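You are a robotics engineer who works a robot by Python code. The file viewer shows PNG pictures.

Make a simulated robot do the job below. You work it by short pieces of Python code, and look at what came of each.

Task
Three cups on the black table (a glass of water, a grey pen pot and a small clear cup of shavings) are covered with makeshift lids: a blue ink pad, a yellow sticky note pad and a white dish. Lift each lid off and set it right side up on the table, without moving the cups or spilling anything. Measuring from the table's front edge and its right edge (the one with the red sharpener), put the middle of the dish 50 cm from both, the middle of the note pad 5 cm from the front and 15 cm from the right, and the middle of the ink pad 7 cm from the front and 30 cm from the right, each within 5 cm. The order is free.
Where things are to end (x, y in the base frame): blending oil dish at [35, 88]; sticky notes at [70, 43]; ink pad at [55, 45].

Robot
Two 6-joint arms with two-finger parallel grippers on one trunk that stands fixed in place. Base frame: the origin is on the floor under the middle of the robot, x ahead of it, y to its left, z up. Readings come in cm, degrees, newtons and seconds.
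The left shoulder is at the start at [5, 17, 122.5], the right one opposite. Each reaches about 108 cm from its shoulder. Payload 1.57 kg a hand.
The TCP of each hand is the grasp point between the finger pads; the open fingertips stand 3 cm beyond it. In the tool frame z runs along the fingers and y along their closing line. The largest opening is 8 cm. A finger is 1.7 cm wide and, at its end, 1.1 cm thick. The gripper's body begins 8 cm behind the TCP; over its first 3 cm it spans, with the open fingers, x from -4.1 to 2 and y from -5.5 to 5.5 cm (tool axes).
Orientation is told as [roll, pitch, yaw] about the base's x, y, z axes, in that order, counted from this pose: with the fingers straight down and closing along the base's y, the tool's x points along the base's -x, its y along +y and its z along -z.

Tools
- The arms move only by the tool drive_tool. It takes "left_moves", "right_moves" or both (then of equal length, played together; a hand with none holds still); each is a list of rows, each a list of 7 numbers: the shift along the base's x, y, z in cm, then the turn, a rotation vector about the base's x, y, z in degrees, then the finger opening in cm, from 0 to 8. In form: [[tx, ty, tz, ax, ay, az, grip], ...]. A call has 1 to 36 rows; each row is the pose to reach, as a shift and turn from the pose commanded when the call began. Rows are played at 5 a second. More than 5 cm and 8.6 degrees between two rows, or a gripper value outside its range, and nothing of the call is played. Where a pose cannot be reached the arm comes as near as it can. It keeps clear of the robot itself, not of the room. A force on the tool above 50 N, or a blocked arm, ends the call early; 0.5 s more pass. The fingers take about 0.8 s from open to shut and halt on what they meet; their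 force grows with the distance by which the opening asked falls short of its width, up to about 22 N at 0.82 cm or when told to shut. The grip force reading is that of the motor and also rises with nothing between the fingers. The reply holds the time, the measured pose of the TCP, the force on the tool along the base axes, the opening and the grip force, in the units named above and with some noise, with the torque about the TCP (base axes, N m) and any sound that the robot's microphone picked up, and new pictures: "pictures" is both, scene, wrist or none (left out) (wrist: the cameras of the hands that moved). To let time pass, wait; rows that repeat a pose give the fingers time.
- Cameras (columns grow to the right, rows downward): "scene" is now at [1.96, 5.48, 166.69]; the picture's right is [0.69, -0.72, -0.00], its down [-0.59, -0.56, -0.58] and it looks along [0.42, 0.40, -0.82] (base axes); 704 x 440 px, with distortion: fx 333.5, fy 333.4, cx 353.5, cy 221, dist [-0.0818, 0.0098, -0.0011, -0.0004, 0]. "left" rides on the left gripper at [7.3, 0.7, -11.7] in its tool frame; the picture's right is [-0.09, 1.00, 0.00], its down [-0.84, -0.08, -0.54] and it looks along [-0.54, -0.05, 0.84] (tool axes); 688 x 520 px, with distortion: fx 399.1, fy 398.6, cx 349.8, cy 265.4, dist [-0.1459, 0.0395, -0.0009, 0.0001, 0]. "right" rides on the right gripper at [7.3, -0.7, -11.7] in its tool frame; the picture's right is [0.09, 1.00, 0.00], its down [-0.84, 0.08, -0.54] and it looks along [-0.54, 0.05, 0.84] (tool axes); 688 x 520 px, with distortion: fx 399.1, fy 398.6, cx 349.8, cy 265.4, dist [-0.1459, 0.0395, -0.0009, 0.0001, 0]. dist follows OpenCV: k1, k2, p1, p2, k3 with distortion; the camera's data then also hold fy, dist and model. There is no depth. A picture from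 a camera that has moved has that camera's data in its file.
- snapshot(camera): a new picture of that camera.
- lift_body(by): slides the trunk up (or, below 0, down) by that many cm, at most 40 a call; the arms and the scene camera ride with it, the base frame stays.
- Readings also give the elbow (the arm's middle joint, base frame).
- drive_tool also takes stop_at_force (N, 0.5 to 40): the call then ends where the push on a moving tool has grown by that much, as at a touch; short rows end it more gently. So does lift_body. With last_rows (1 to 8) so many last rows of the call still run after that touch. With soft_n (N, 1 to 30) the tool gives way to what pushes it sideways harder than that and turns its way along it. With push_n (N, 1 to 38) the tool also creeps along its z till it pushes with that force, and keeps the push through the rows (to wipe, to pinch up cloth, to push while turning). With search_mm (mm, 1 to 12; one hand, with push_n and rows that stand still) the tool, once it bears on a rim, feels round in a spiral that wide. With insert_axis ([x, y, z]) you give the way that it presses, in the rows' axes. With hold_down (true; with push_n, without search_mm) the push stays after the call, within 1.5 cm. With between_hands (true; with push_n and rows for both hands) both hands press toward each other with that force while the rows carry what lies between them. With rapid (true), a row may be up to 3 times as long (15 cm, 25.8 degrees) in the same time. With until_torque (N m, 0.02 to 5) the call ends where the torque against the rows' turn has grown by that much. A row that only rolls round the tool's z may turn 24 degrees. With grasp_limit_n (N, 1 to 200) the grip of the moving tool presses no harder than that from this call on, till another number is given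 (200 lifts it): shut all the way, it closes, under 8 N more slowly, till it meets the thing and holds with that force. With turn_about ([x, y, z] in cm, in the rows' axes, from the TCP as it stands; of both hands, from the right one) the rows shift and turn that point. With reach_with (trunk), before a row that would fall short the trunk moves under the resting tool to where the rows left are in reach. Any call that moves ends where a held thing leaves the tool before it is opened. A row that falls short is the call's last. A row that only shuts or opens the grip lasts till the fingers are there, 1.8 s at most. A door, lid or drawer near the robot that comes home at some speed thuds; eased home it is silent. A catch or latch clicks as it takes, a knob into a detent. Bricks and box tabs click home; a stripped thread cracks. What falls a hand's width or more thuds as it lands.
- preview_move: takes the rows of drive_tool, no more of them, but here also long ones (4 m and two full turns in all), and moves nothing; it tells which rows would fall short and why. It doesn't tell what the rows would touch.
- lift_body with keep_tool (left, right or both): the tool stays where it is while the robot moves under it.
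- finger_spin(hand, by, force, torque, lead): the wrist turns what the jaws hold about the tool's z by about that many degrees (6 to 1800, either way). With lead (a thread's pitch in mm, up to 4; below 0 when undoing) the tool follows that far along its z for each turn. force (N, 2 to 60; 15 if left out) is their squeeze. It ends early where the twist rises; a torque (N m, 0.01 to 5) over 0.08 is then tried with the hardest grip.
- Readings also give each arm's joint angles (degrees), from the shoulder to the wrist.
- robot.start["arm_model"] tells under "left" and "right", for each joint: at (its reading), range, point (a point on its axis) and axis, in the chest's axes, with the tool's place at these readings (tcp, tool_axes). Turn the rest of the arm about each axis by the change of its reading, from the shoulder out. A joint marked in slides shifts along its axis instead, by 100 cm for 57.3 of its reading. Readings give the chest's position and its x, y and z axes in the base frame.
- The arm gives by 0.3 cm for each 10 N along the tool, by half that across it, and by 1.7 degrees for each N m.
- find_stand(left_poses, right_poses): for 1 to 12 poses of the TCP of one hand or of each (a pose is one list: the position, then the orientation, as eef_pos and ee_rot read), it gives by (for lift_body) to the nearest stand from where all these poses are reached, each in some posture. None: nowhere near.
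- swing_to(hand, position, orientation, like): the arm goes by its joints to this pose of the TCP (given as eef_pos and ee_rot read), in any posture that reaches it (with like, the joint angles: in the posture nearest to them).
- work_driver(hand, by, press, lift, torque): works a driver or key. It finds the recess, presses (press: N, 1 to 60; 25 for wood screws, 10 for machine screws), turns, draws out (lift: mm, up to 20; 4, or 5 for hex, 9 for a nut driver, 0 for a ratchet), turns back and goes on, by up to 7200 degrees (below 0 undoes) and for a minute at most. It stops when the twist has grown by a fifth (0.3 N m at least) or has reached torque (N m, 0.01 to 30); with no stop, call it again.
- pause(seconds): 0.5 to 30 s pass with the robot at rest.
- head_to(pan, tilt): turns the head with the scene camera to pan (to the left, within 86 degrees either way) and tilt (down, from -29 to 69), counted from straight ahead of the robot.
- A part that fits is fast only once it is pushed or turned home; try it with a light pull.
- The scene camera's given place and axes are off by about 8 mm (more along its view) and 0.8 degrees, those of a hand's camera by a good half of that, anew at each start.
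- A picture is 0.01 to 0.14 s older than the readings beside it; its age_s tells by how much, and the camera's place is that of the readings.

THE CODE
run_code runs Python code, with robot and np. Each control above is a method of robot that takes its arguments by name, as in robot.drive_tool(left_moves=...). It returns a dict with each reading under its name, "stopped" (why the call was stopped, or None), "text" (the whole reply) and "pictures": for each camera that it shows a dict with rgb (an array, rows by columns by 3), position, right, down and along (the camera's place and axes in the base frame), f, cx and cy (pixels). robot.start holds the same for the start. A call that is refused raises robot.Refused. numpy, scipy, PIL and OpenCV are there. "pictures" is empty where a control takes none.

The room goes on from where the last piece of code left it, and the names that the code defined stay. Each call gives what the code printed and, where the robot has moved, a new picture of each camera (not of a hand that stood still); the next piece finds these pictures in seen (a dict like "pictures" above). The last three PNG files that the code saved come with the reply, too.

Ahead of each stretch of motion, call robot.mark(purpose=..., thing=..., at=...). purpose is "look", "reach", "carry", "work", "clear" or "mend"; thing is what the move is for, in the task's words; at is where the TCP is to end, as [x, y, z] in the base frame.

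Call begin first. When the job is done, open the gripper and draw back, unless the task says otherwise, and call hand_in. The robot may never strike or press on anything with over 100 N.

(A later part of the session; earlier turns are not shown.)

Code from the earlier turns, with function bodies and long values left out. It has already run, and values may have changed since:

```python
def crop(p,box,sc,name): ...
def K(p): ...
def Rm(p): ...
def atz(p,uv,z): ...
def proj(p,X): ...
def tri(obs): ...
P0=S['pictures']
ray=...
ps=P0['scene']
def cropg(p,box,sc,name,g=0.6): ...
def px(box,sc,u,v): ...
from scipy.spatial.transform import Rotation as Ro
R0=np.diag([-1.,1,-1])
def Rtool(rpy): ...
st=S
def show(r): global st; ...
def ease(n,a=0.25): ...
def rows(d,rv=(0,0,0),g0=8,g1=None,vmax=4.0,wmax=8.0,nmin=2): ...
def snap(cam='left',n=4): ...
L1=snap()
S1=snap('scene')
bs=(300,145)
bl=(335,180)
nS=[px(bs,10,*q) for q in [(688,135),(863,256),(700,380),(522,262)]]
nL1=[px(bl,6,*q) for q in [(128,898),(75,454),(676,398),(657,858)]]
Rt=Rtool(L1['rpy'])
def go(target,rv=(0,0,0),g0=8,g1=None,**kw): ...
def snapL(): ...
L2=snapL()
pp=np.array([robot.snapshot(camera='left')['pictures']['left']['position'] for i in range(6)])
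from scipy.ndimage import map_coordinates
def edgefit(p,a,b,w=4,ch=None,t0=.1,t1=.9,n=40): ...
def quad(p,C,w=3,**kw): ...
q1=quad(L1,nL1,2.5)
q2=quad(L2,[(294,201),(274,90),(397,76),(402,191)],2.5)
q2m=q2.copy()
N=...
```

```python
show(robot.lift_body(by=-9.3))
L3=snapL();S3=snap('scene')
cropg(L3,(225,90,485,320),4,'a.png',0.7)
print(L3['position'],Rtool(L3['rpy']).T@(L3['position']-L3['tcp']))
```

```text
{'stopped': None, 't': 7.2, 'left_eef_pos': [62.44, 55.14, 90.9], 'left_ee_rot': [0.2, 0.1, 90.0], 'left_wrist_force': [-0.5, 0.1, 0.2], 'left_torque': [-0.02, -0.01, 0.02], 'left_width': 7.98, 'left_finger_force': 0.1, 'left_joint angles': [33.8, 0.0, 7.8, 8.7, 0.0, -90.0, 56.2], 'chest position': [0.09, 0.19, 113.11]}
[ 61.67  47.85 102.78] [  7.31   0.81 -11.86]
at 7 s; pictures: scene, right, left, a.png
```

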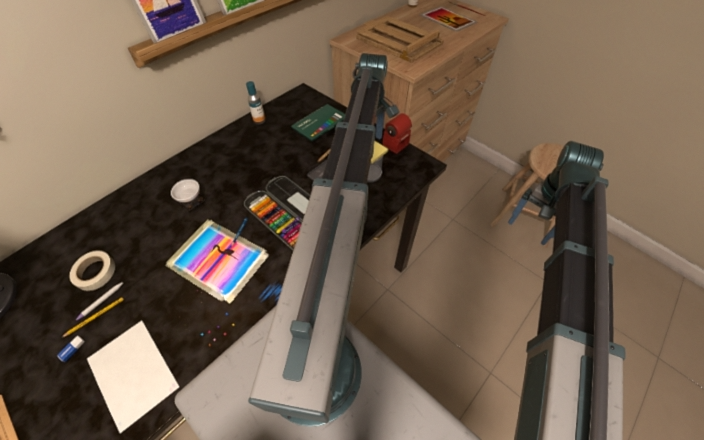

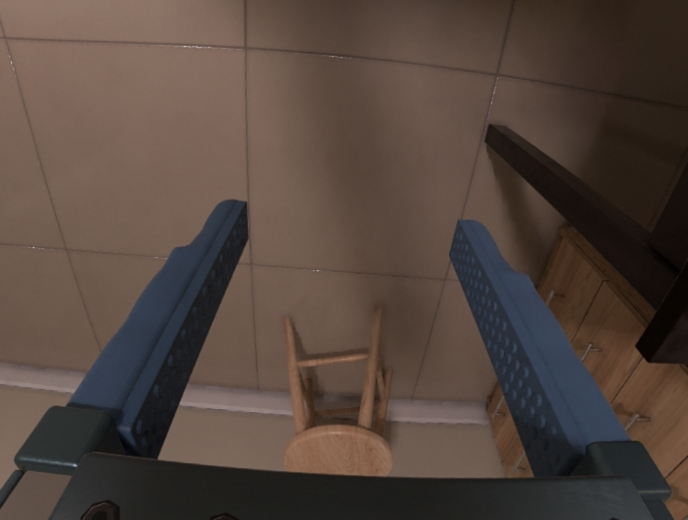

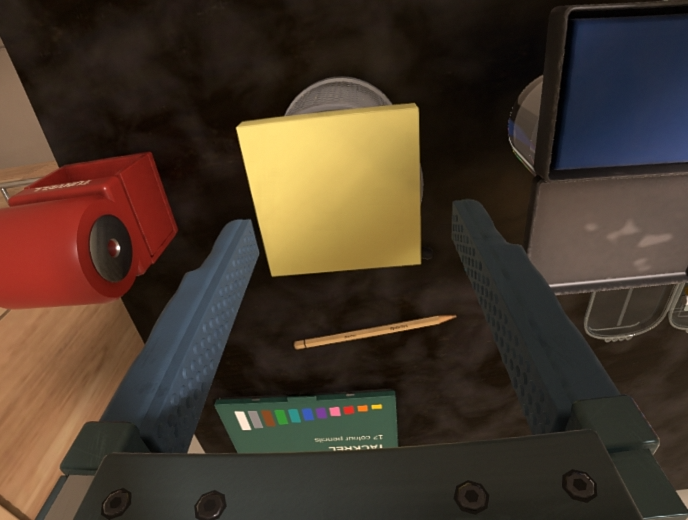

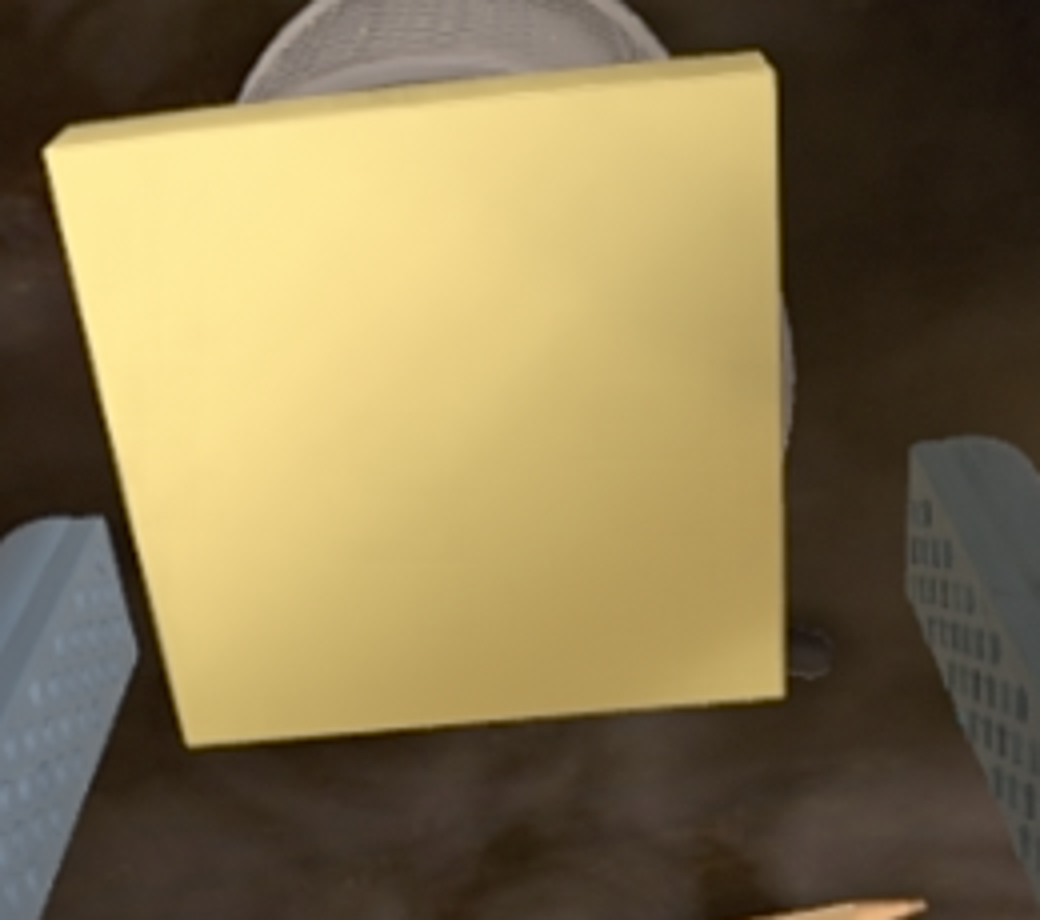

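```python
from scipy.optimize import least_squares
b3=(225,90)
q3m=np.array([px(b3,4,*q) for q in [(187,748),(44,150),(777,72),(786,696)]])
q3=quad(L3,q3m,2);print(q3,q3m)
tips={( .85,-3.99):px(b3,4,104,517),(-.85,-3.99):px(b3,4,138,655),(.85,3.99):px(b3,4,910,445),(-.85,3.99):px(b3,4,906,595)}
# nominal mount
Rc=np.mean([Rtool(p['rpy']).T@Rm(p) for p in (L1,L2,L3)],0);u,_,vt=np.linalg.svd(Rc);Rc=u@vt
tc=np.array([7.33,.72,-11.73])
def corr(p,m,dp=0):
    Rt=Rm(p)@Rc.T;R=Rt@Ro.from_rotvec(m[3:6],degrees=True).as_matrix()@Rc
    q=dict(p);q['position']=p['position']+Rt@m[:3]+dp;q['right'],q['down'],q['along']=R.T
    q['Rt']=Rt;q['T']=p['position']-Rt@tc+dp;return q
def sq(c,yaw,s):
    R=Ro.from_euler('z',yaw,degrees=True).as_matrix();return np.array([c+R@[a*s/2,b*s/2,0] for a,b in [(1,1),(1,-1),(-1,-1),(-1,1)]])
obs=[(L1,(q1+nL1)/2),(L2,q2m),(L3,q3m)]
def res(x):
    m=x[:6];r=[m[:3]/.3,m[3:]/.3,x[11:20]/.08,[(x[10]-7.6)/.05],[x[20]/.1]]
    for i,(p,q) in enumerate(obs):
        r.append((proj(corr(p,m,x[11+3*i:14+3*i]),sq(x[6:9],x[9],x[10]))-q).ravel()/.4)
    c=corr(L3,m)
    for (sx,sy),q in tips.items(): r.append((proj(c,c['T']+c['Rt']@[sx*x[21],sy,3+x[20]])[0]-q)/.6)
    return np.concatenate(r)
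x0=np.r_[np.zeros(6),62.8,55.1,86.1,0,7.6,np.zeros(10),1]
so=least_squares(res,x0);x=so.x;print(x,so.cost);print(np.sqrt(np.diag(np.linalg.inv(so.jac.T@so.jac))))
M=x[:6];c=corr(L3,M,x[17:20]);print('T',c['T'],'pad-tipmid',x[6:9]-(c['T']+c['Rt']@[0,0,3+x[20]]),Ro.from_matrix(c['Rt']@R0.T).as_euler('xyz',degrees=True))
```

```text
[[271.21 276.14]
 [235.44 127.14]
 [418.12 106.92]
 [420.59 263.57]] [[271.25 276.5 ]
 [235.5  127.  ]
 [418.75 107.5 ]
 [421.   263.5 ]]
[ 0.06 -0.04  0.45  0.11 -0.01  0.24 62.96 55.06 85.63  0.24  7.6   0.09
 -0.01 -0.05 -0.01 -0.05  0.01 -0.07  0.06  0.05 -0.05  0.97] 7.259493080209786
[0.05 0.06 0.1  0.19 0.18 0.16 0.06 0.08 0.16 0.17 0.04 0.06 0.06 0.07
 0.05 0.05 0.06 0.05 0.05 0.06 0.09 0.02]
T [62.29 55.22 91.08] pad-tipmid [ 0.68 -0.15 -2.5 ] [ 0.16  0.12 90.  ]
at 7 s; pictures: none, as the robot has not moved
```

```python
show(robot.drive_tool(left_moves=[[.33,-.07,0,0,0,.1,8],[.66,-.14,0,0,0,.2,8]]))
L4=snapL()
PAD=x[6:11].copy()
def padrel(p,init):
    c=corr(p,M);q=quad(p,proj(c,sq(init[:3],init[3],7.6)),4);q=quad(p,q,2)
    def rr(y): return (proj(c,sq(y[:3],y[3],7.59))-q).ravel()
    s=least_squares(rr,init[:4]);print('pad',s.x,'rel',s.x[:3]-(c['T']+c['Rt']@[0,0,2.95]),s.fun);return s.x
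padrel(L4,PAD)
```

```text
{'stopped': None, 't': 8.0, 'left_eef_pos': [63.06, 55.22, 91.06], 'left_ee_rot': [0.2, 0.1, 90.0], 'left_wrist_force': [0.4, 0.0, -0.9], 'left_torque': [0.0, -0.01, 0.04], 'left_width': 7.98, 'left_finger_force': 0.1, 'left_joint angles': [33.4, 0.0, 8.0, 8.8, 0.0, -90.0, 56.6], 'chest position': [0.09, 0.19, 113.11]}
pad [62.87 55.01 85.55  0.2 ] rel [ 0.02 -0.09 -2.48] [ 0.14  0.21  0.13 -0.22 -0.18 -0.06 -0.07  0.13]
at 8 s; pictures: scene, left
```

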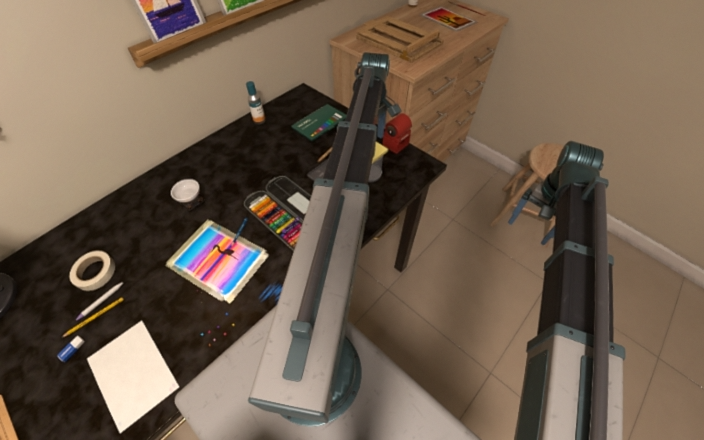

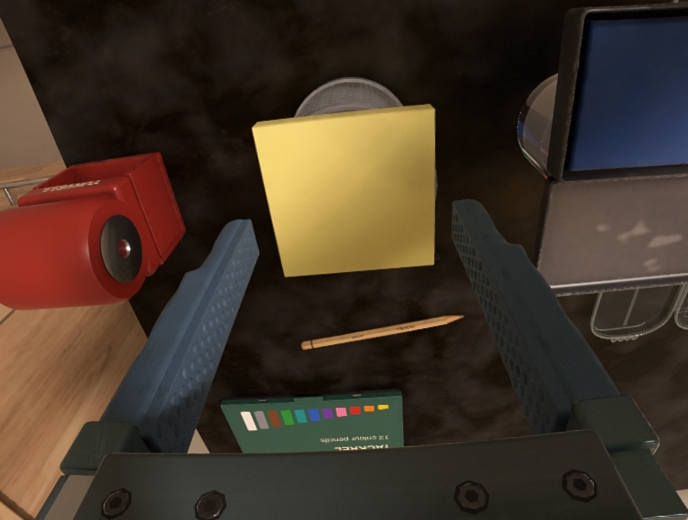

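```python
show(robot.lift_body(by=-3.2,stop_at_force=2.5))
L5=snapL();padrel(L5,PAD)
cropg(L5,(215,110,495,340),4,'a.png',0.7)
```

```text
{'stopped': 'the force on the tool changed by as much as was asked; the commanded pose is now the measured one', 't': 10.9, 'left_eef_pos': [62.99, 55.25, 87.88], 'left_ee_rot': [0.2, 0.1, 90.0], 'left_wrist_force': [1.8, -0.3, 1.0], 'left_torque': [0.01, -0.03, 0.01], 'left_width': 7.98, 'left_finger_force': 0.0, 'left_joint angles': [33.4, 0.0, 8.0, 8.8, 0.0, -90.0, 56.6], 'chest position': [-0.0, 0.2, 109.88]}
pad [63.04 55.08 85.62  0.11] rel [ 0.   -0.09  0.69] [-0.17  0.28  0.16  0.05  0.07 -0.09 -0.12 -0.22]
at 11 s; pictures: scene, right, left, a.png
```

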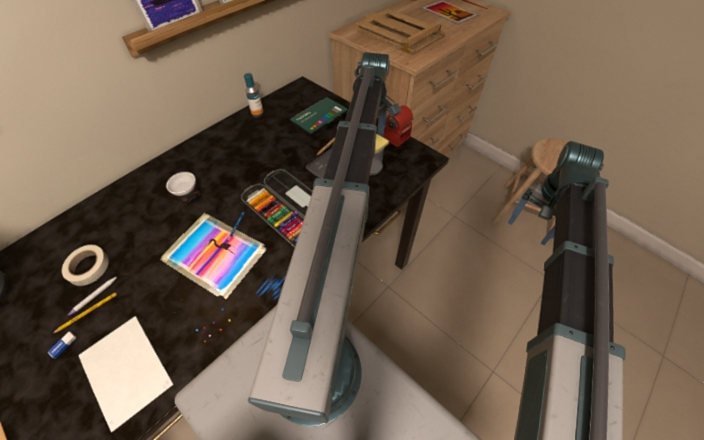

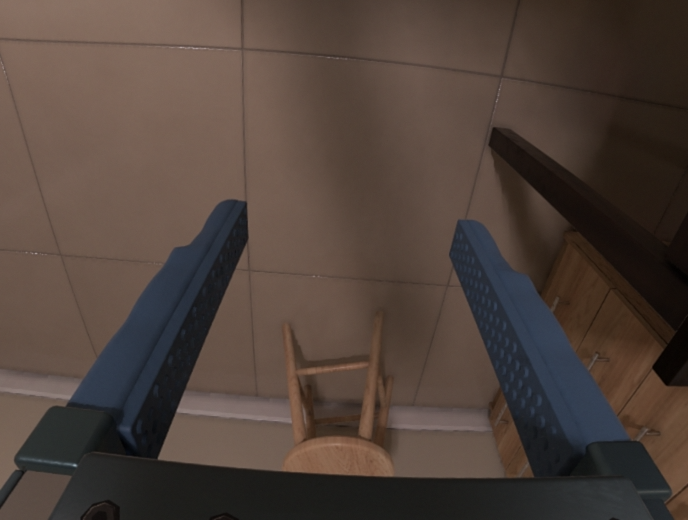

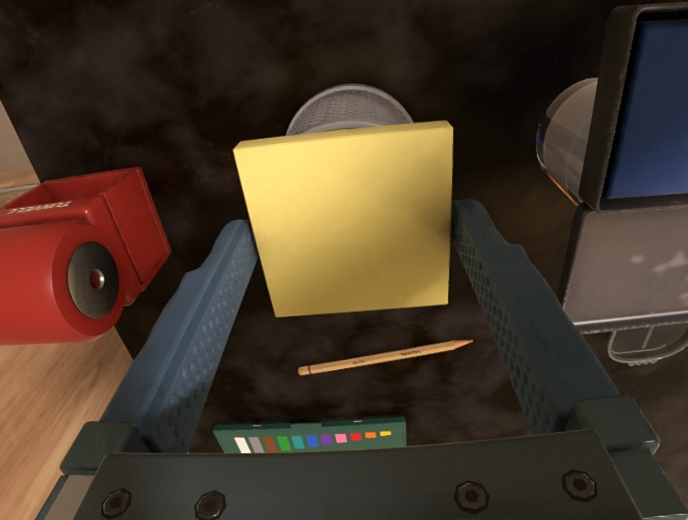

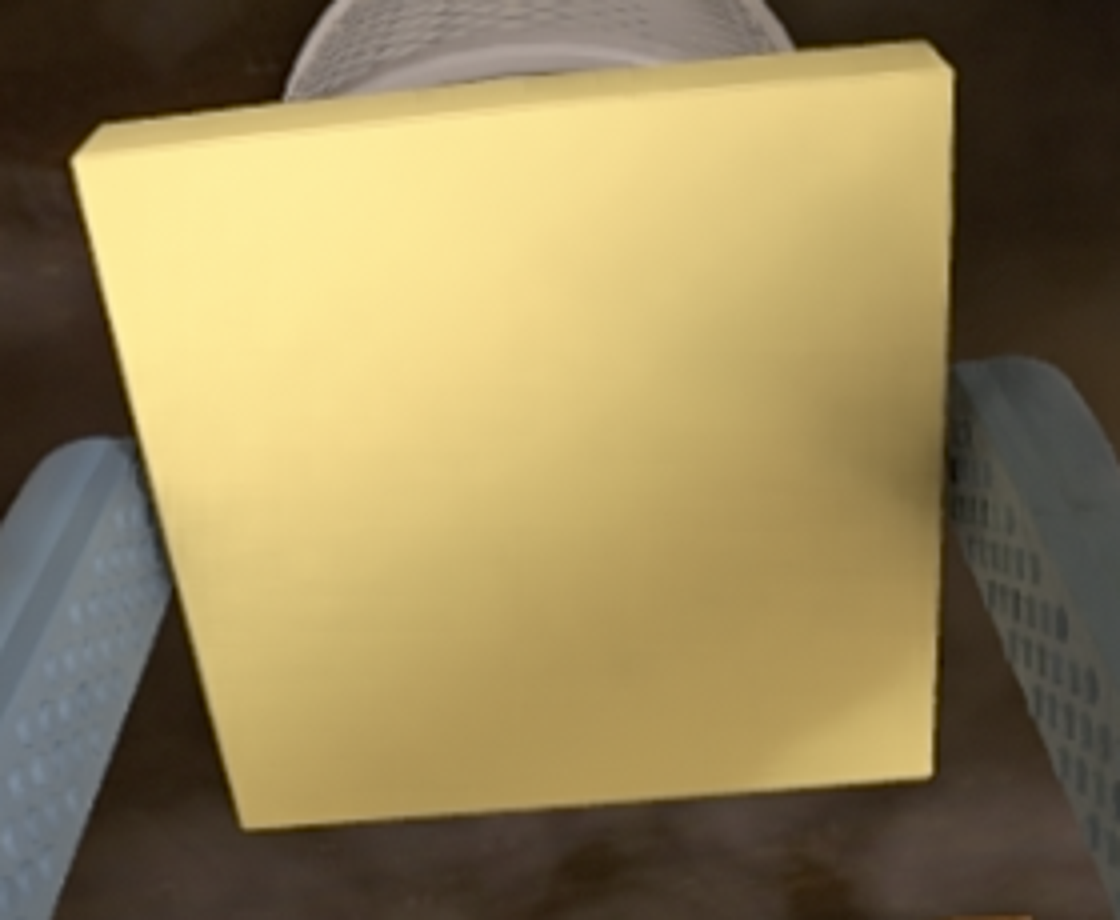

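```python
show(robot.drive_tool(left_moves=[[0,0,0,0,0,0,0]],grasp_limit_n=9))
if 7.1<st['left_width']<7.75:
    robot.mark(purpose='carry',thing='yellow sticky note pad',at=[70,43.3,78.2])
    show(robot.lift_body(by=2.5))
    L6=snapL();padrel(L6,PAD+[0,0,2.5,0,0])
```

```text
{'stopped': None, 't': 12.1, 'left_eef_pos': [63.04, 55.27, 87.88], 'left_ee_rot': [0.3, 0.2, 90.0], 'left_wrist_force': [0.3, -0.8, -0.1], 'left_torque': [0.0, -0.02, -0.01], 'left_width': 7.56, 'left_finger_force': 8.2, 'left_joint angles': [33.4, 0.0, 8.0, 8.9, 0.1, -90.2, 56.6], 'chest position': [-0.0, 0.2, 109.88]}
{'stopped': None, 't': 12.9, 'left_eef_pos': [62.98, 55.09, 90.34], 'left_ee_rot': [0.3, 0.2, 90.0], 'left_wrist_force': [0.1, 0.9, -0.7], 'left_torque': [0.0, 0.03, 0.02], 'left_width': 7.56, 'left_finger_force': 8.1, 'left_joint angles': [33.4, 0.0, 8.0, 8.9, 0.1, -90.2, 56.6], 'chest position': [0.04, 0.05, 112.42]}
pad [63.11 54.99 88.12  0.08] rel [ 0.02 -0.09  0.68] [-0.31  0.25  0.14 -0.04 -0.04  0.11  0.17 -0.32]
at 13 s; pictures: scene, right, left
```

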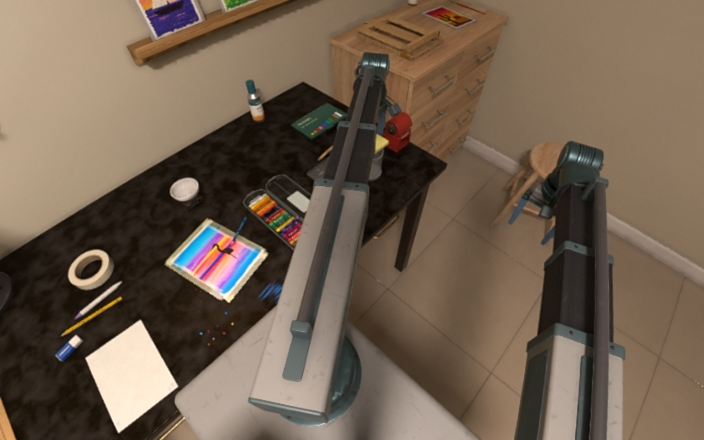

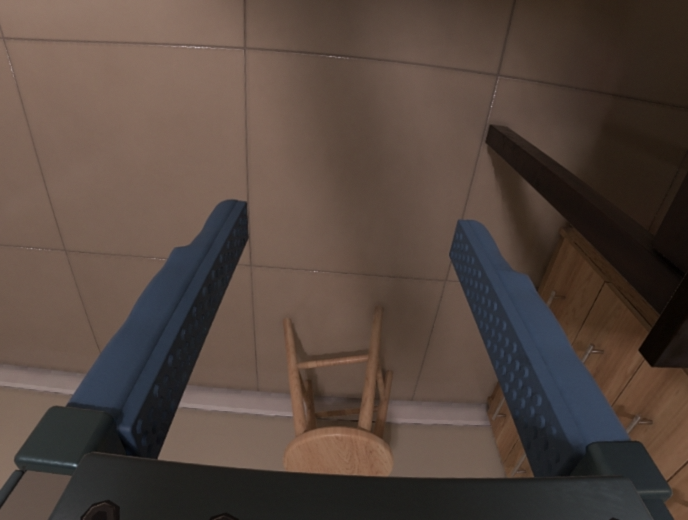

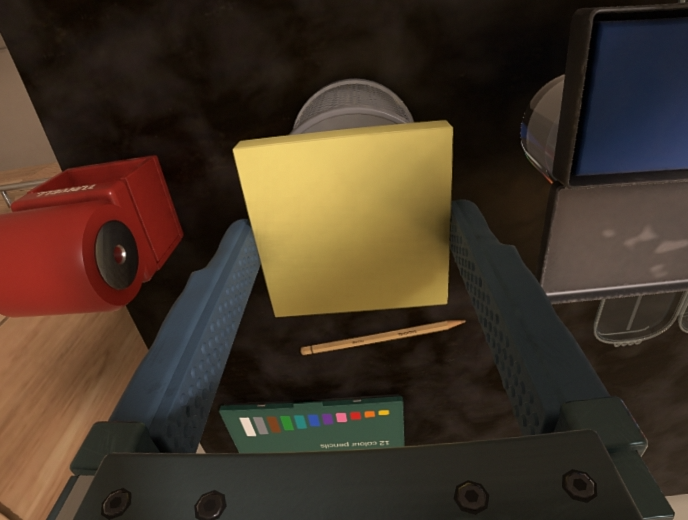

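```python
go([70,43.2],g0=0,vmax=2.5)
L7=snapL()
C=lambda p:corr(p,M)
print('corner',tri([(C(P0['left']),(575,154)),(C(L1),px((120,65),5,80,107))]))
print('pencil',tri([(C(L1),(462,341)),(C(L2),(439,260)),(C(L3),(457,316)),(C(L5),(473,340))]))
for q in [(176,400),(304,284),(200,438)]: print('chest',atz(ps,q,111.5),atz(ps,q,105))
print('stool',tri([(P0['left'],(355,394)),(S1,(541,170))]))
```

```text
{'stopped': None, 't': 15.1, 'left_eef_pos': [70.0, 43.31, 90.22], 'left_ee_rot': [0.3, 0.2, 90.0], 'left_wrist_force': [0.5, 0.4, -0.5], 'left_torque': [-0.01, 0.0, 0.01], 'left_width': 7.56, 'left_finger_force': 7.7, 'left_joint angles': [22.0, 0.0, 8.2, 9.0, 0.1, -90.2, 68.0], 'chest position': [0.17, 0.11, 112.5]}
corner (array([84.54, 38.21, 75.03]), [np.float64(0.06235198215797183), np.float64(0.06235198215800253)])
pencil (array([54.32, 71.63, 75.1 ]), [np.float64(0.1598069830336133), np.float64(0.028498857125122148), np.float64(0.09019358705664317), np.float64(0.10104989686872641)])
chest [-12.58  29.01 111.5 ] [-14.3   31.78 105.  ]
chest [ 14.09  29.39 111.5 ] [ 15.52  32.21 105.  ]
chest [-12.78  22.05 111.5 ] [-14.51  24.   105.  ]
stool (array([117.46,  14.23,  74.9 ]), [np.float64(0.1673929000510255), np.float64(0.16739290005103824)])
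at 15 s; pictures: scene, left
```

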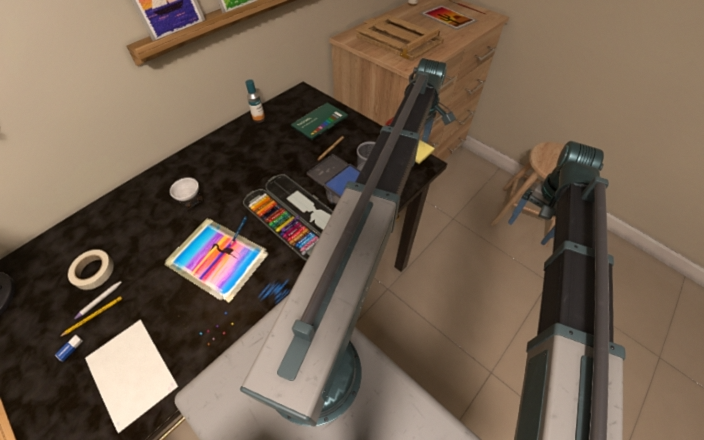

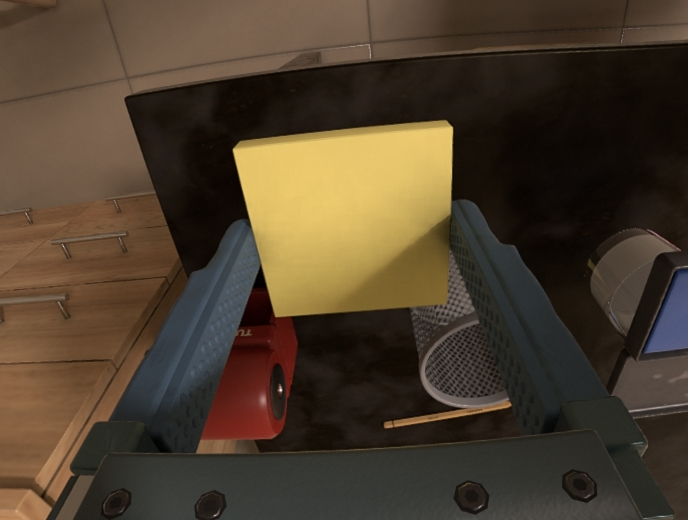

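```python
show(robot.lift_body(by=-11.2))
show(robot.lift_body(by=-1.5,stop_at_force=3.5))
L8=snapL();padrel(L8,np.r_[L8['tcp']+[0,-.1,-2.25],0.1,7.6])
```

```text
{'stopped': None, 't': 17.0, 'left_eef_pos': [70.13, 43.09, 79.11], 'left_ee_rot': [0.3, 0.2, 90.0], 'left_wrist_force': [-0.1, -0.2, -1.4], 'left_torque': [-0.06, -0.02, 0.01], 'left_width': 7.56, 'left_finger_force': 7.9, 'left_joint angles': [22.0, 0.0, 8.2, 9.0, 0.1, -90.2, 68.0], 'chest position': [0.15, 0.15, 101.29]}
{'stopped': 'the force on the tool changed by as much as was asked; the commanded pose is now the measured one', 't': 18.5, 'left_eef_pos': [69.98, 43.16, 78.0], 'left_ee_rot': [0.2, 0.2, 90.0], 'left_wrist_force': [-0.3, 0.1, 0.5], 'left_torque': [0.02, -0.05, -0.01], 'left_width': 7.56, 'left_finger_force': 8.2, 'left_joint angles': [21.9, 0.0, 8.2, 9.0, 0.1, -90.1, 68.1], 'chest position': [0.17, -0.06, 100.08]}
pad [69.91 42.96 75.74  0.19] rel [ 0.02 -0.09  0.69] [-0.27  0.32  0.22 -0.09 -0.1   0.03  0.12 -0.23]
at 18 s; pictures: scene, right, left
```

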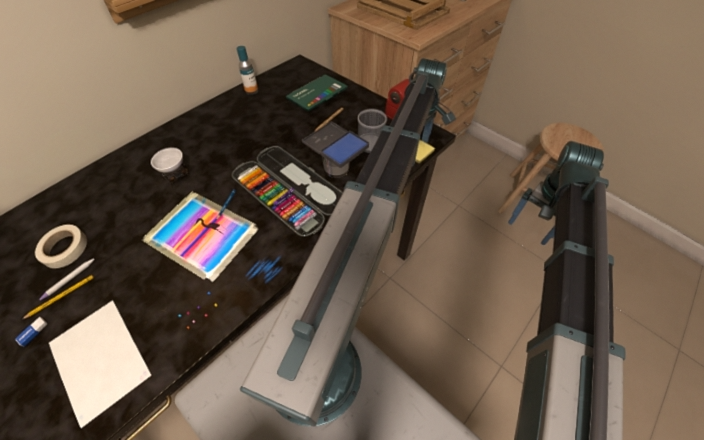

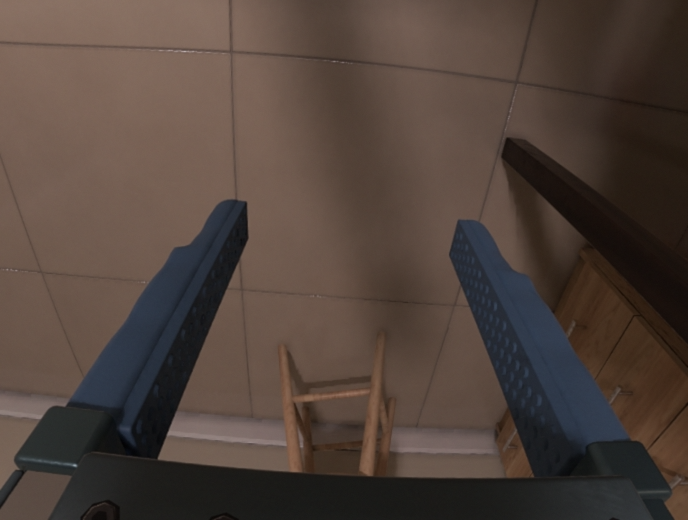

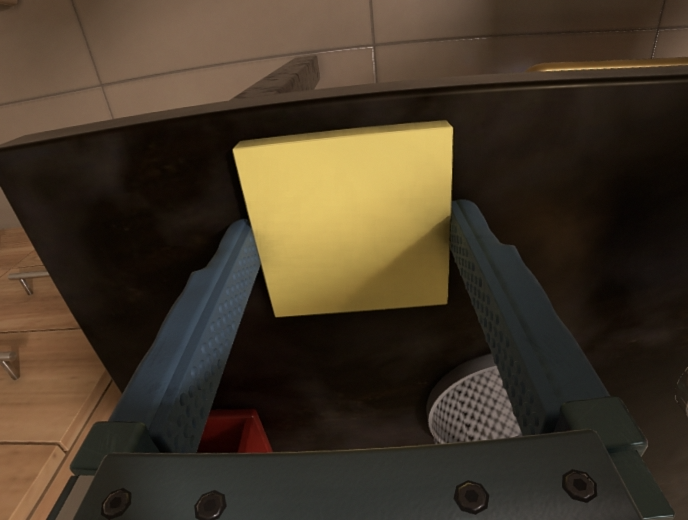

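```python
S8=snap('scene',6)
robot.mark(purpose='clear',thing='yellow sticky note pad',at=[70,43.2,93.5])
show(robot.drive_tool(left_moves=[[0,0,0,0,0,0,8]]))
if st['left_width']>7.9:
    show(robot.lift_body(by=15.5))
L9=snapL()
cropg(S8,(140,135,200,190),14,'a.png')
cropg(S8,(295,100,395,190),10,'b.png')
cropg(L7,(570,205,688,435),4,'c.png')
```

```text
{'stopped': None, 't': 19.2, 'left_eef_pos': [69.99, 43.14, 78.01], 'left_ee_rot': [0.3, 0.2, 90.0], 'left_wrist_force': [-0.1, -0.1, 0.3], 'left_torque': [0.0, 0.0, 0.01], 'left_width': 7.99, 'left_finger_force': 0.0, 'left_joint angles': [21.9, 0.0, 8.2, 9.0, 0.1, -90.1, 68.1], 'chest position': [0.17, -0.06, 100.09]}
{'stopped': None, 't': 21.5, 'left_eef_pos': [70.08, 43.28, 93.56], 'left_ee_rot': [0.3, 0.2, 90.0], 'left_wrist_force': [-0.4, 0.1, 0.1], 'left_torque': [-0.02, 0.0, 0.0], 'left_width': 7.99, 'left_finger_force': 0.1, 'left_joint angles': [21.9, 0.0, 8.2, 9.0, 0.1, -90.2, 68.1], 'chest position': [0.15, 0.16, 115.72]}
at 22 s; pictures: scene, right, left, a.png, b.png, c.png
```

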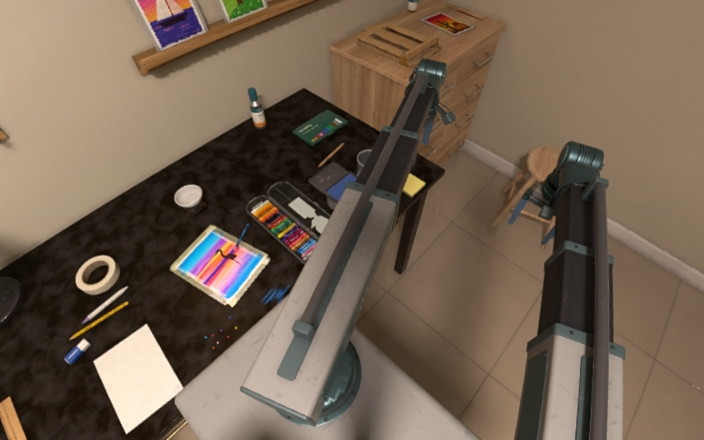

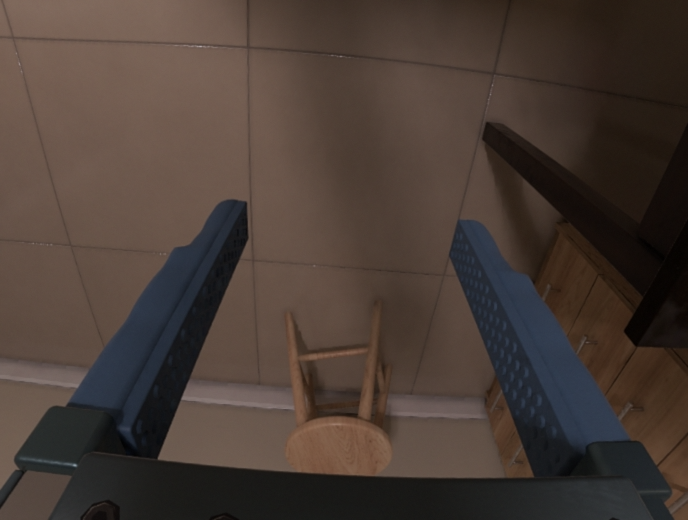

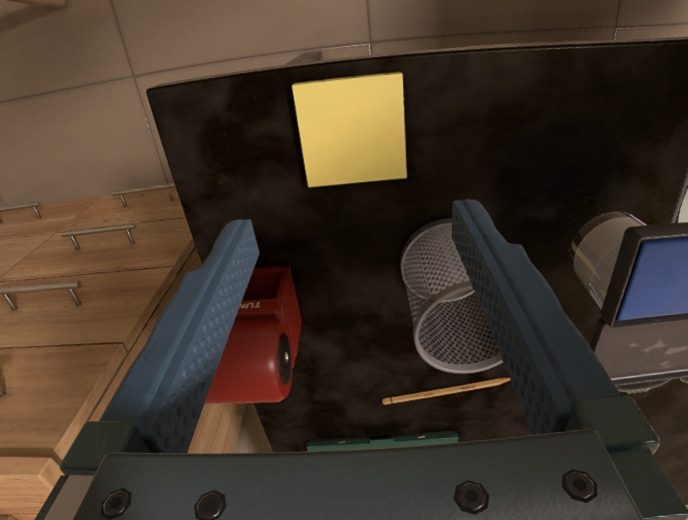

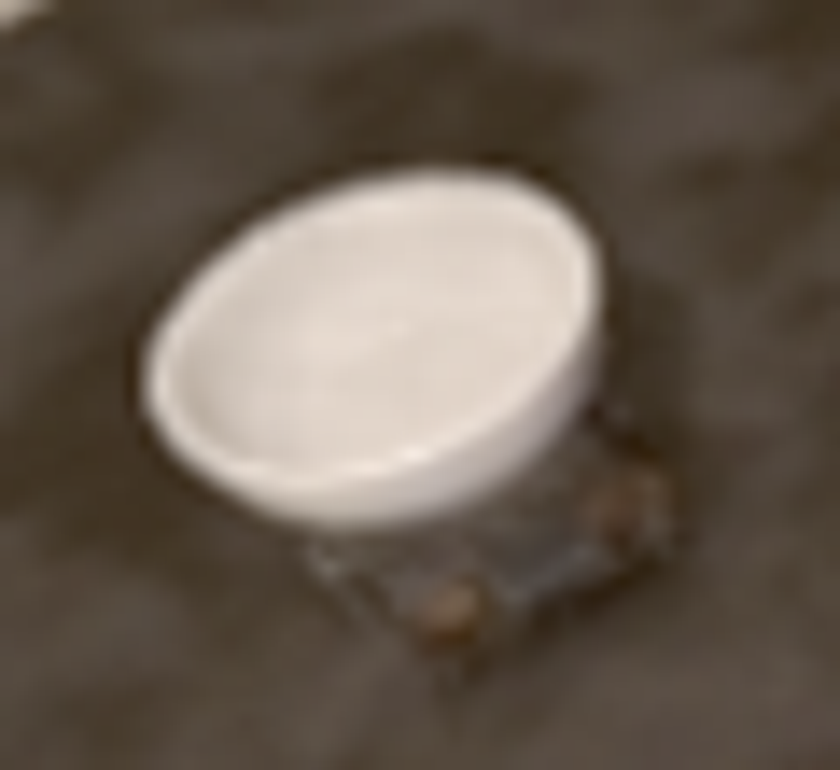

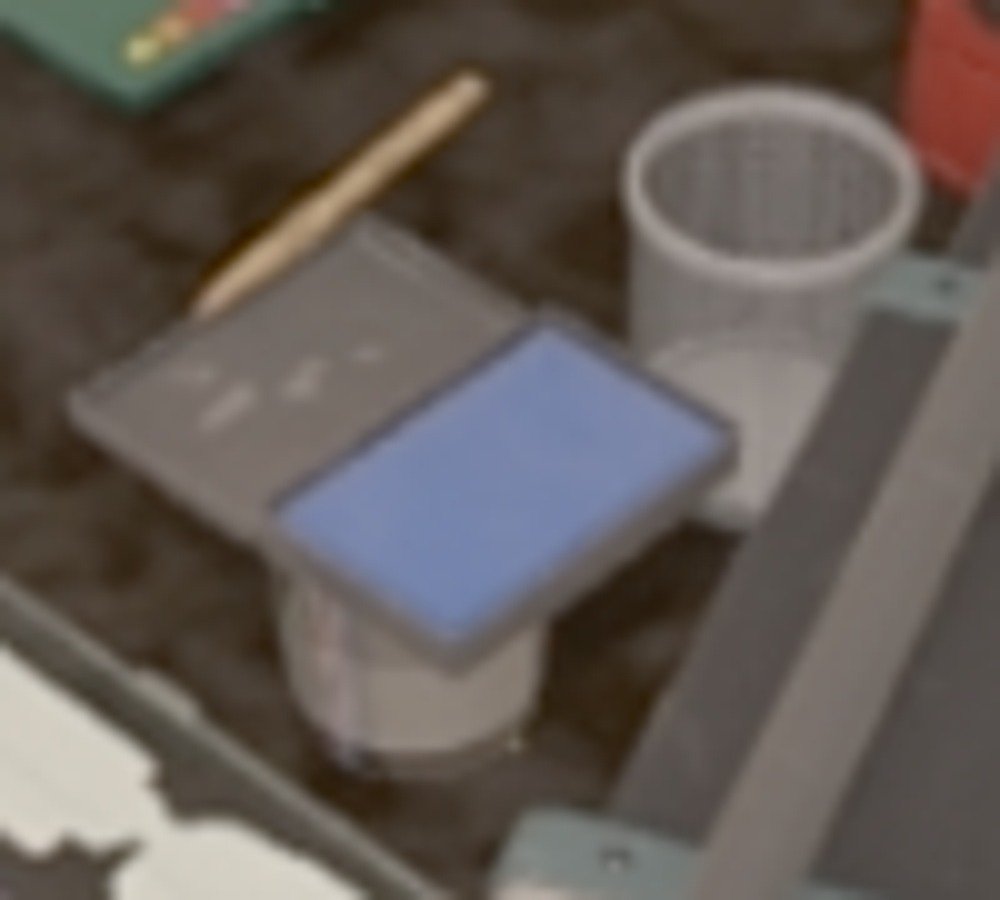

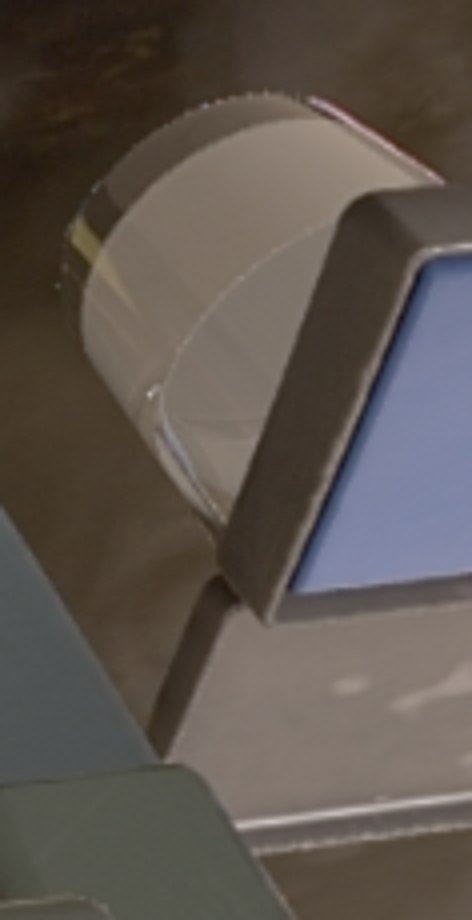

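```python
b1=(485,165);b2=(460,10);b7=(570,205)
def T(name,*o):
    X,e=tri([(C(p),q) for p,q in o]);print(name,X,np.round(e,2));return X
T('base top FR',(L1,px(b1,5,208,180)),(L7,px(b7,4,415,250)),(L2,(493,10.5)))
T('base bot FR',(L1,px(b1,5,172,138)),(L7,px(b7,4,348,192)))
T('base top FL',(L1,px(b1,5,888,125)),(L2,(669,3)))
T('base top BL',(L1,px(b1,5,765,522)),(L2,px(b2,4,730,446)))
T('base top BR',(L7,px(b7,4,263,626)),(L2,px(b2,4,110,478)))
T('blue BL',(L1,px(b1,5,747,492)),(L2,px(b2,4,704,415)))
T('blue FL',(L1,px(b1,5,849,146)),(L2,px(b2,4,789,2)))
T('blue BR',(L7,px(b7,4,290,594)),(L2,px(b2,4,130,446)))
T('lid top BL',(L1,px(b1,5,640,812)),(L2,px(b2,4,615,810)))
T('lid floor BL',(L1,px(b1,5,612,785)),(L2,px(b2,4,588,780)))
T('spot',(L7,px(b7,4,350,686)),(L2,px(b2,4,272,629)))
T('spot2',(L1,px(b1,5,556,690)),(L2,px(b2,4,528,665)))
print('dish',tri([(ps,px((170,185),14,365,325)),(S8,px((140,135),14,372,328))]))
print('pencil scene',tri([(ps,px((300,145),10,190,360)),(S8,px((295,100),10,192,320))]))
for z in (81,82,83):print(atz(S8,px((140,135),14,372,328),z))
cropg(L3,(490,0,688,310),3,'a.png')
cropg(L8,(480,20,688,120),5,'b.png')
cropg(S8,(110,130,470,440),3,'c.png')
```

```text
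base top FR [53.3  47.95 85.47] [0.08 0.09 0.06]
base bot FR [53.19 47.98 83.88] [0.06 0.06]
base top FL [42.36 47.94 85.36] [0.05 0.05]
base top BL [42.55 54.93 85.73] [0.03 0.03]
base top BR [53.31 54.96 85.49] [0.09 0.09]
blue BL [42.94 54.45 85.49] [0.08 0.08]
blue FL [42.95 48.27 85.32] [0.09 0.09]
blue BR [52.94 54.47 85.33] [0.11 0.11]
lid top BL [42.39 62.17 84.91] [0.09 0.09]
lid floor BL [43.01 61.57 84.71] [0.07 0.07]
spot [49.75 58.24 84.29] [0.04 0.04]
spot2 [44.73 59.16 84.6 ] [0.07 0.07]
dish (array([13.84, 88.39, 81.59]), [np.float64(0.08748964692194984), np.float64(0.08748964692194712)])
pencil scene (array([52.39, 70.86, 77.03]), [np.float64(0.17752430160416618), np.float64(0.1775243016041463)])
[14.04 89.15 81.  ]
[13.85 87.83 82.  ]
[13.66 86.52 83.  ]
at 22 s; pictures: a.png, b.png, c.png
```

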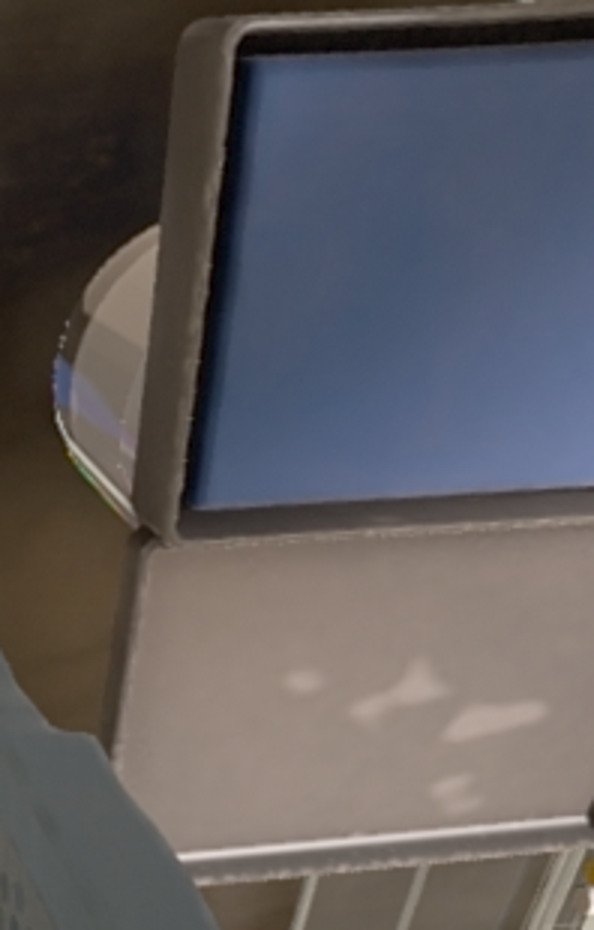

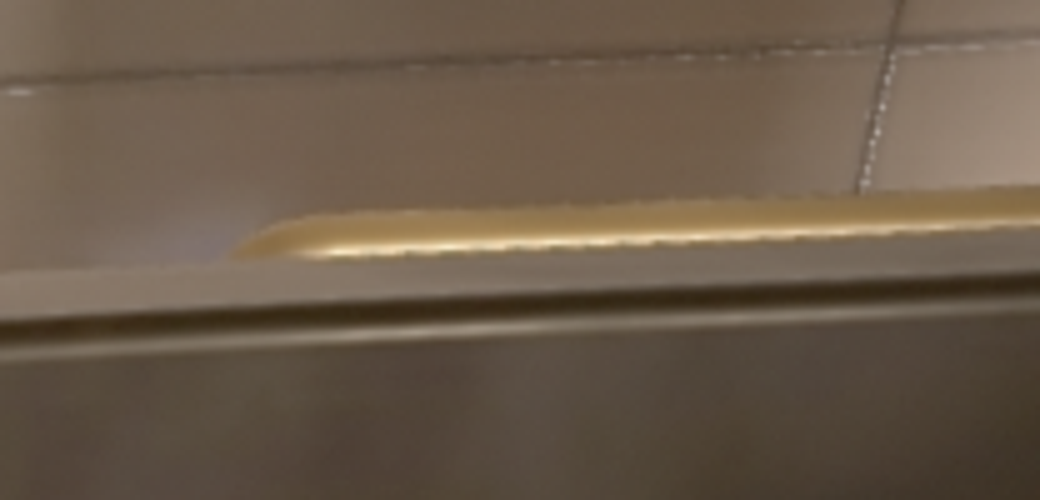

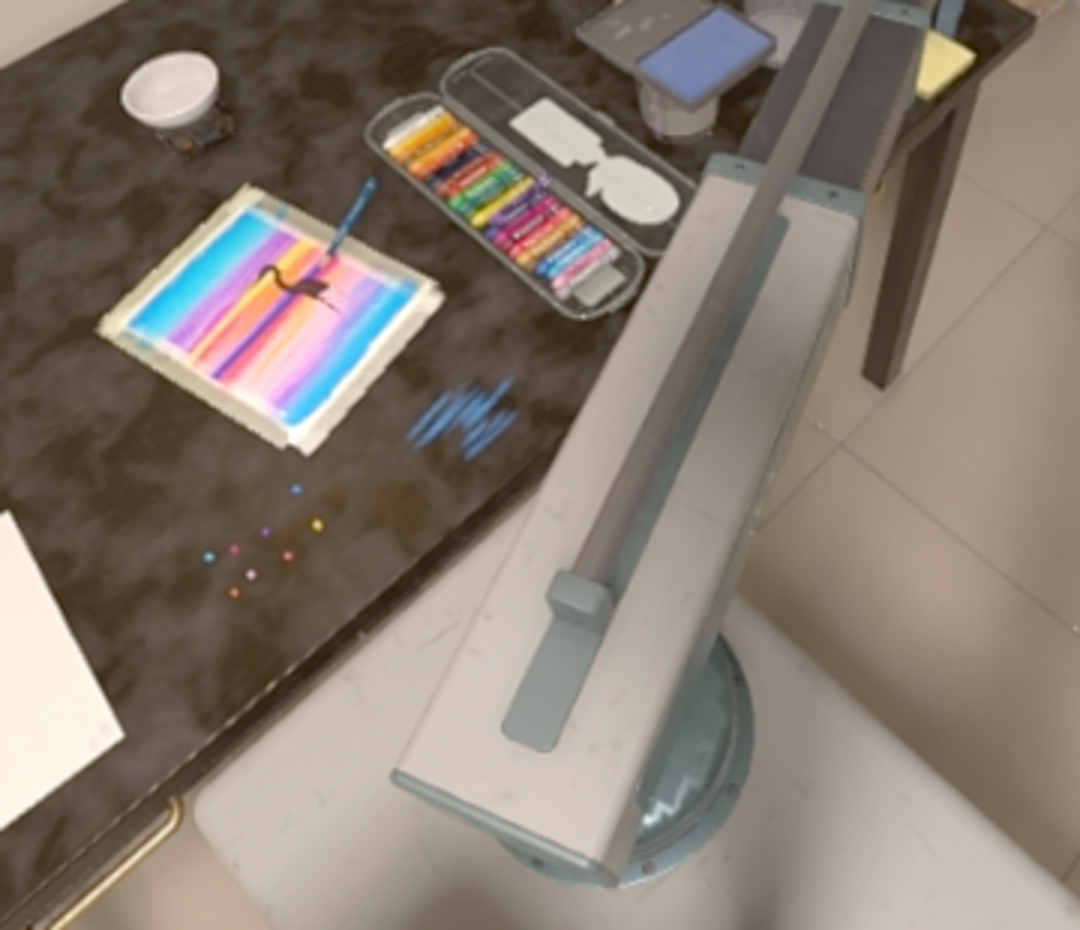

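```python
robot.mark(purpose='reach',thing='blue ink pad',at=[47.85,51.45,87.7])
d=np.r_[np.array([47.85,51.45])-C(L9)['T'][:2],0]
mv=rows(d,[0,0,90]);pv=robot.preview_move(left_moves=mv)['text'];print(pv)
if 'every row' in pv:
    show(robot.drive_tool(left_moves=mv))
    L10=snapL();cropg(L10,(250,30,620,290),3,'a.png')
```

```text
every row is in reach
{'stopped': None, 't': 24.8, 'left_eef_pos': [47.97, 51.5, 93.64], 'left_ee_rot': [0.4, 0.0, 179.9], 'left_wrist_force': [-0.5, 0.2, 0.0], 'left_torque': [0.03, 0.0, -0.02], 'left_width': 7.99, 'left_finger_force': 0.0, 'left_joint angles': [39.0, 0.0, 3.9, 4.7, 0.4, -90.1, 140.9], 'chest position': [0.11, 0.17, 115.73]}
at 25 s; pictures: scene, left, a.png
```

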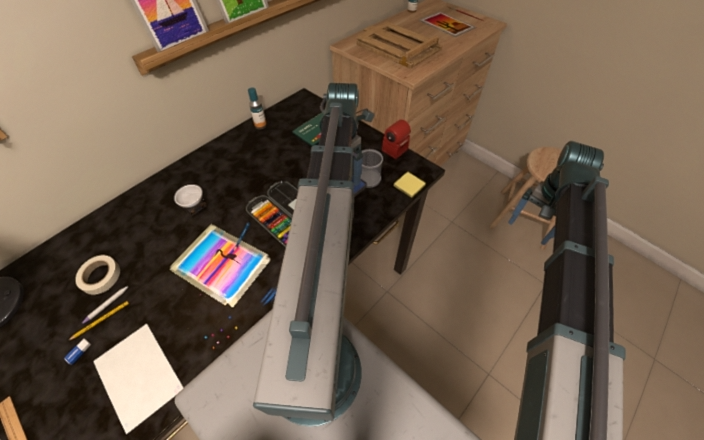

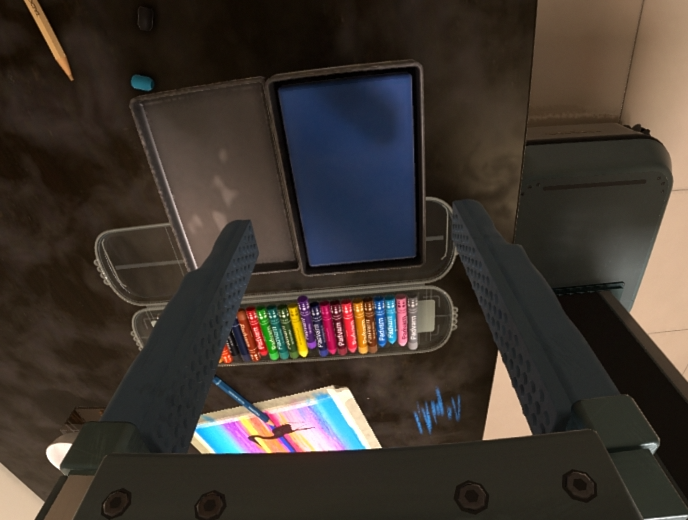

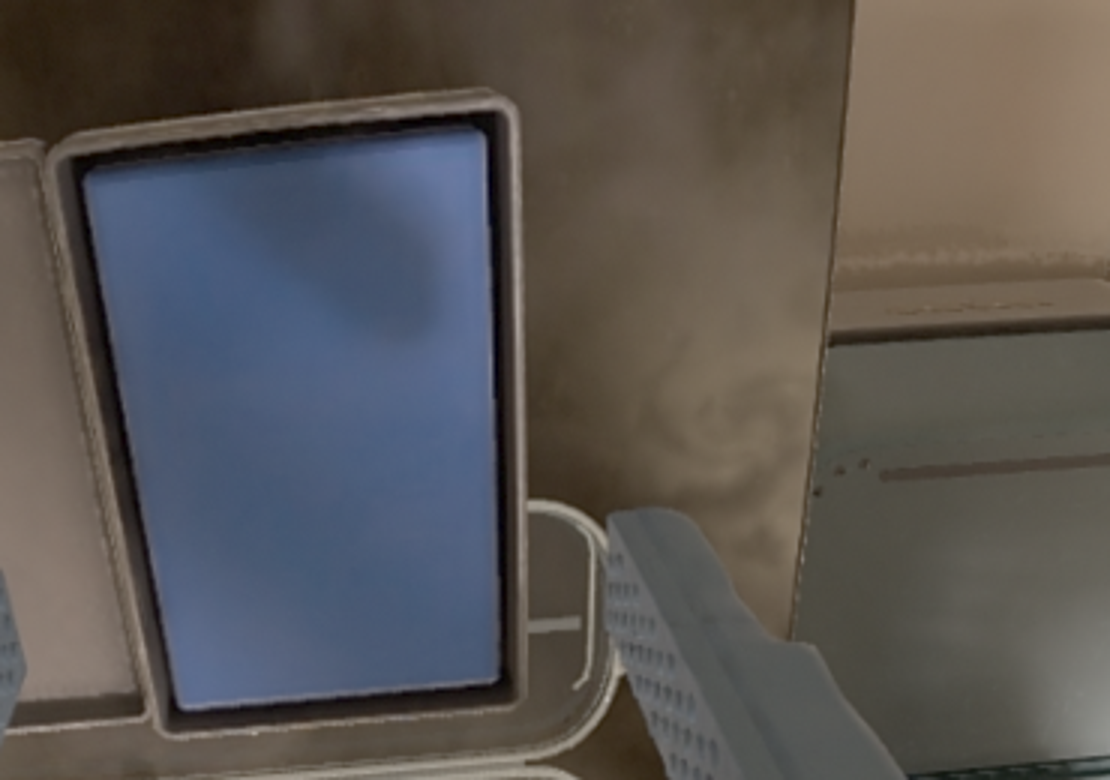

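```python
b10=(250,30);bb3=(490,0)
T('blue BL',(L1,px(b1,5,747,492)),(L2,px(b2,4,704,415)),(L10,px(b10,3,177,710)))
T('blue FL',(L1,px(b1,5,849,146)),(L2,px(b2,4,789,2)),(L10,px(b10,3,499,680)))
T('blue BR',(L7,px(b7,4,290,594)),(L2,px(b2,4,130,446)),(L10,px(b10,3,83,177)),(L3,px(bb3,3,190,510)))
T('top FR',(L1,px(b1,5,208,180)),(L7,px(b7,4,415,250)),(L10,px(b10,3,521,99)),(L3,px(bb3,3,230,22)))
T('top FL',(L1,px(b1,5,888,125)),(L10,px(b10,3,527,709)))
T('top BL',(L1,px(b1,5,765,522)),(L2,px(b2,4,730,446)),(L10,px(b10,3,158,740)))
T('top BR',(L7,px(b7,4,263,626)),(L10,px(b10,3,44,157)),(L3,px(bb3,3,175,547)))
c=C(L10);print('T',c['T'],'tipmid',c['T']+c['Rt']@[0,0,2.95])
for q in [(521,130),(526,400),(527,690),(50,190),(100,440),(152,715)]: print(atz(c,px(b10,3,*q),85.45))
cropg(L10,(115,55,325,290),5,'a.png')
cropg(L5,(550,170,688,345),6,'b.png')
cropg(L10,(30,395,130,485),8,'c.png')
```

```text
blue BL [42.82 54.54 85.35] [0.07 0.1  0.05]
blue FL [42.83 48.3  85.22] [0.07 0.13 0.06]
blue BR [52.8  54.57 85.12] [0.13 0.15 0.16 0.15]
top FR [53.31 47.84 85.52] [0.15 0.02 0.15 0.18]
top FL [42.36 47.85 85.56] [0.09 0.09]
top BL [42.42 54.99 85.64] [0.02 0.08 0.08]
top BR [53.09 55.08 85.28] [0.05 0.06 0.11]
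T [47.75 51.62 93.6 ] tipmid [47.75 51.59 90.65]
[52.7  47.8  85.45]
[48.39 47.8  85.45]
[42.62 47.81 85.45]
[52.56 55.08 85.45]
[48.41 55.03 85.45]
[42.79 55.07 85.45]
at 25 s; pictures: a.png, b.png, c.png
```

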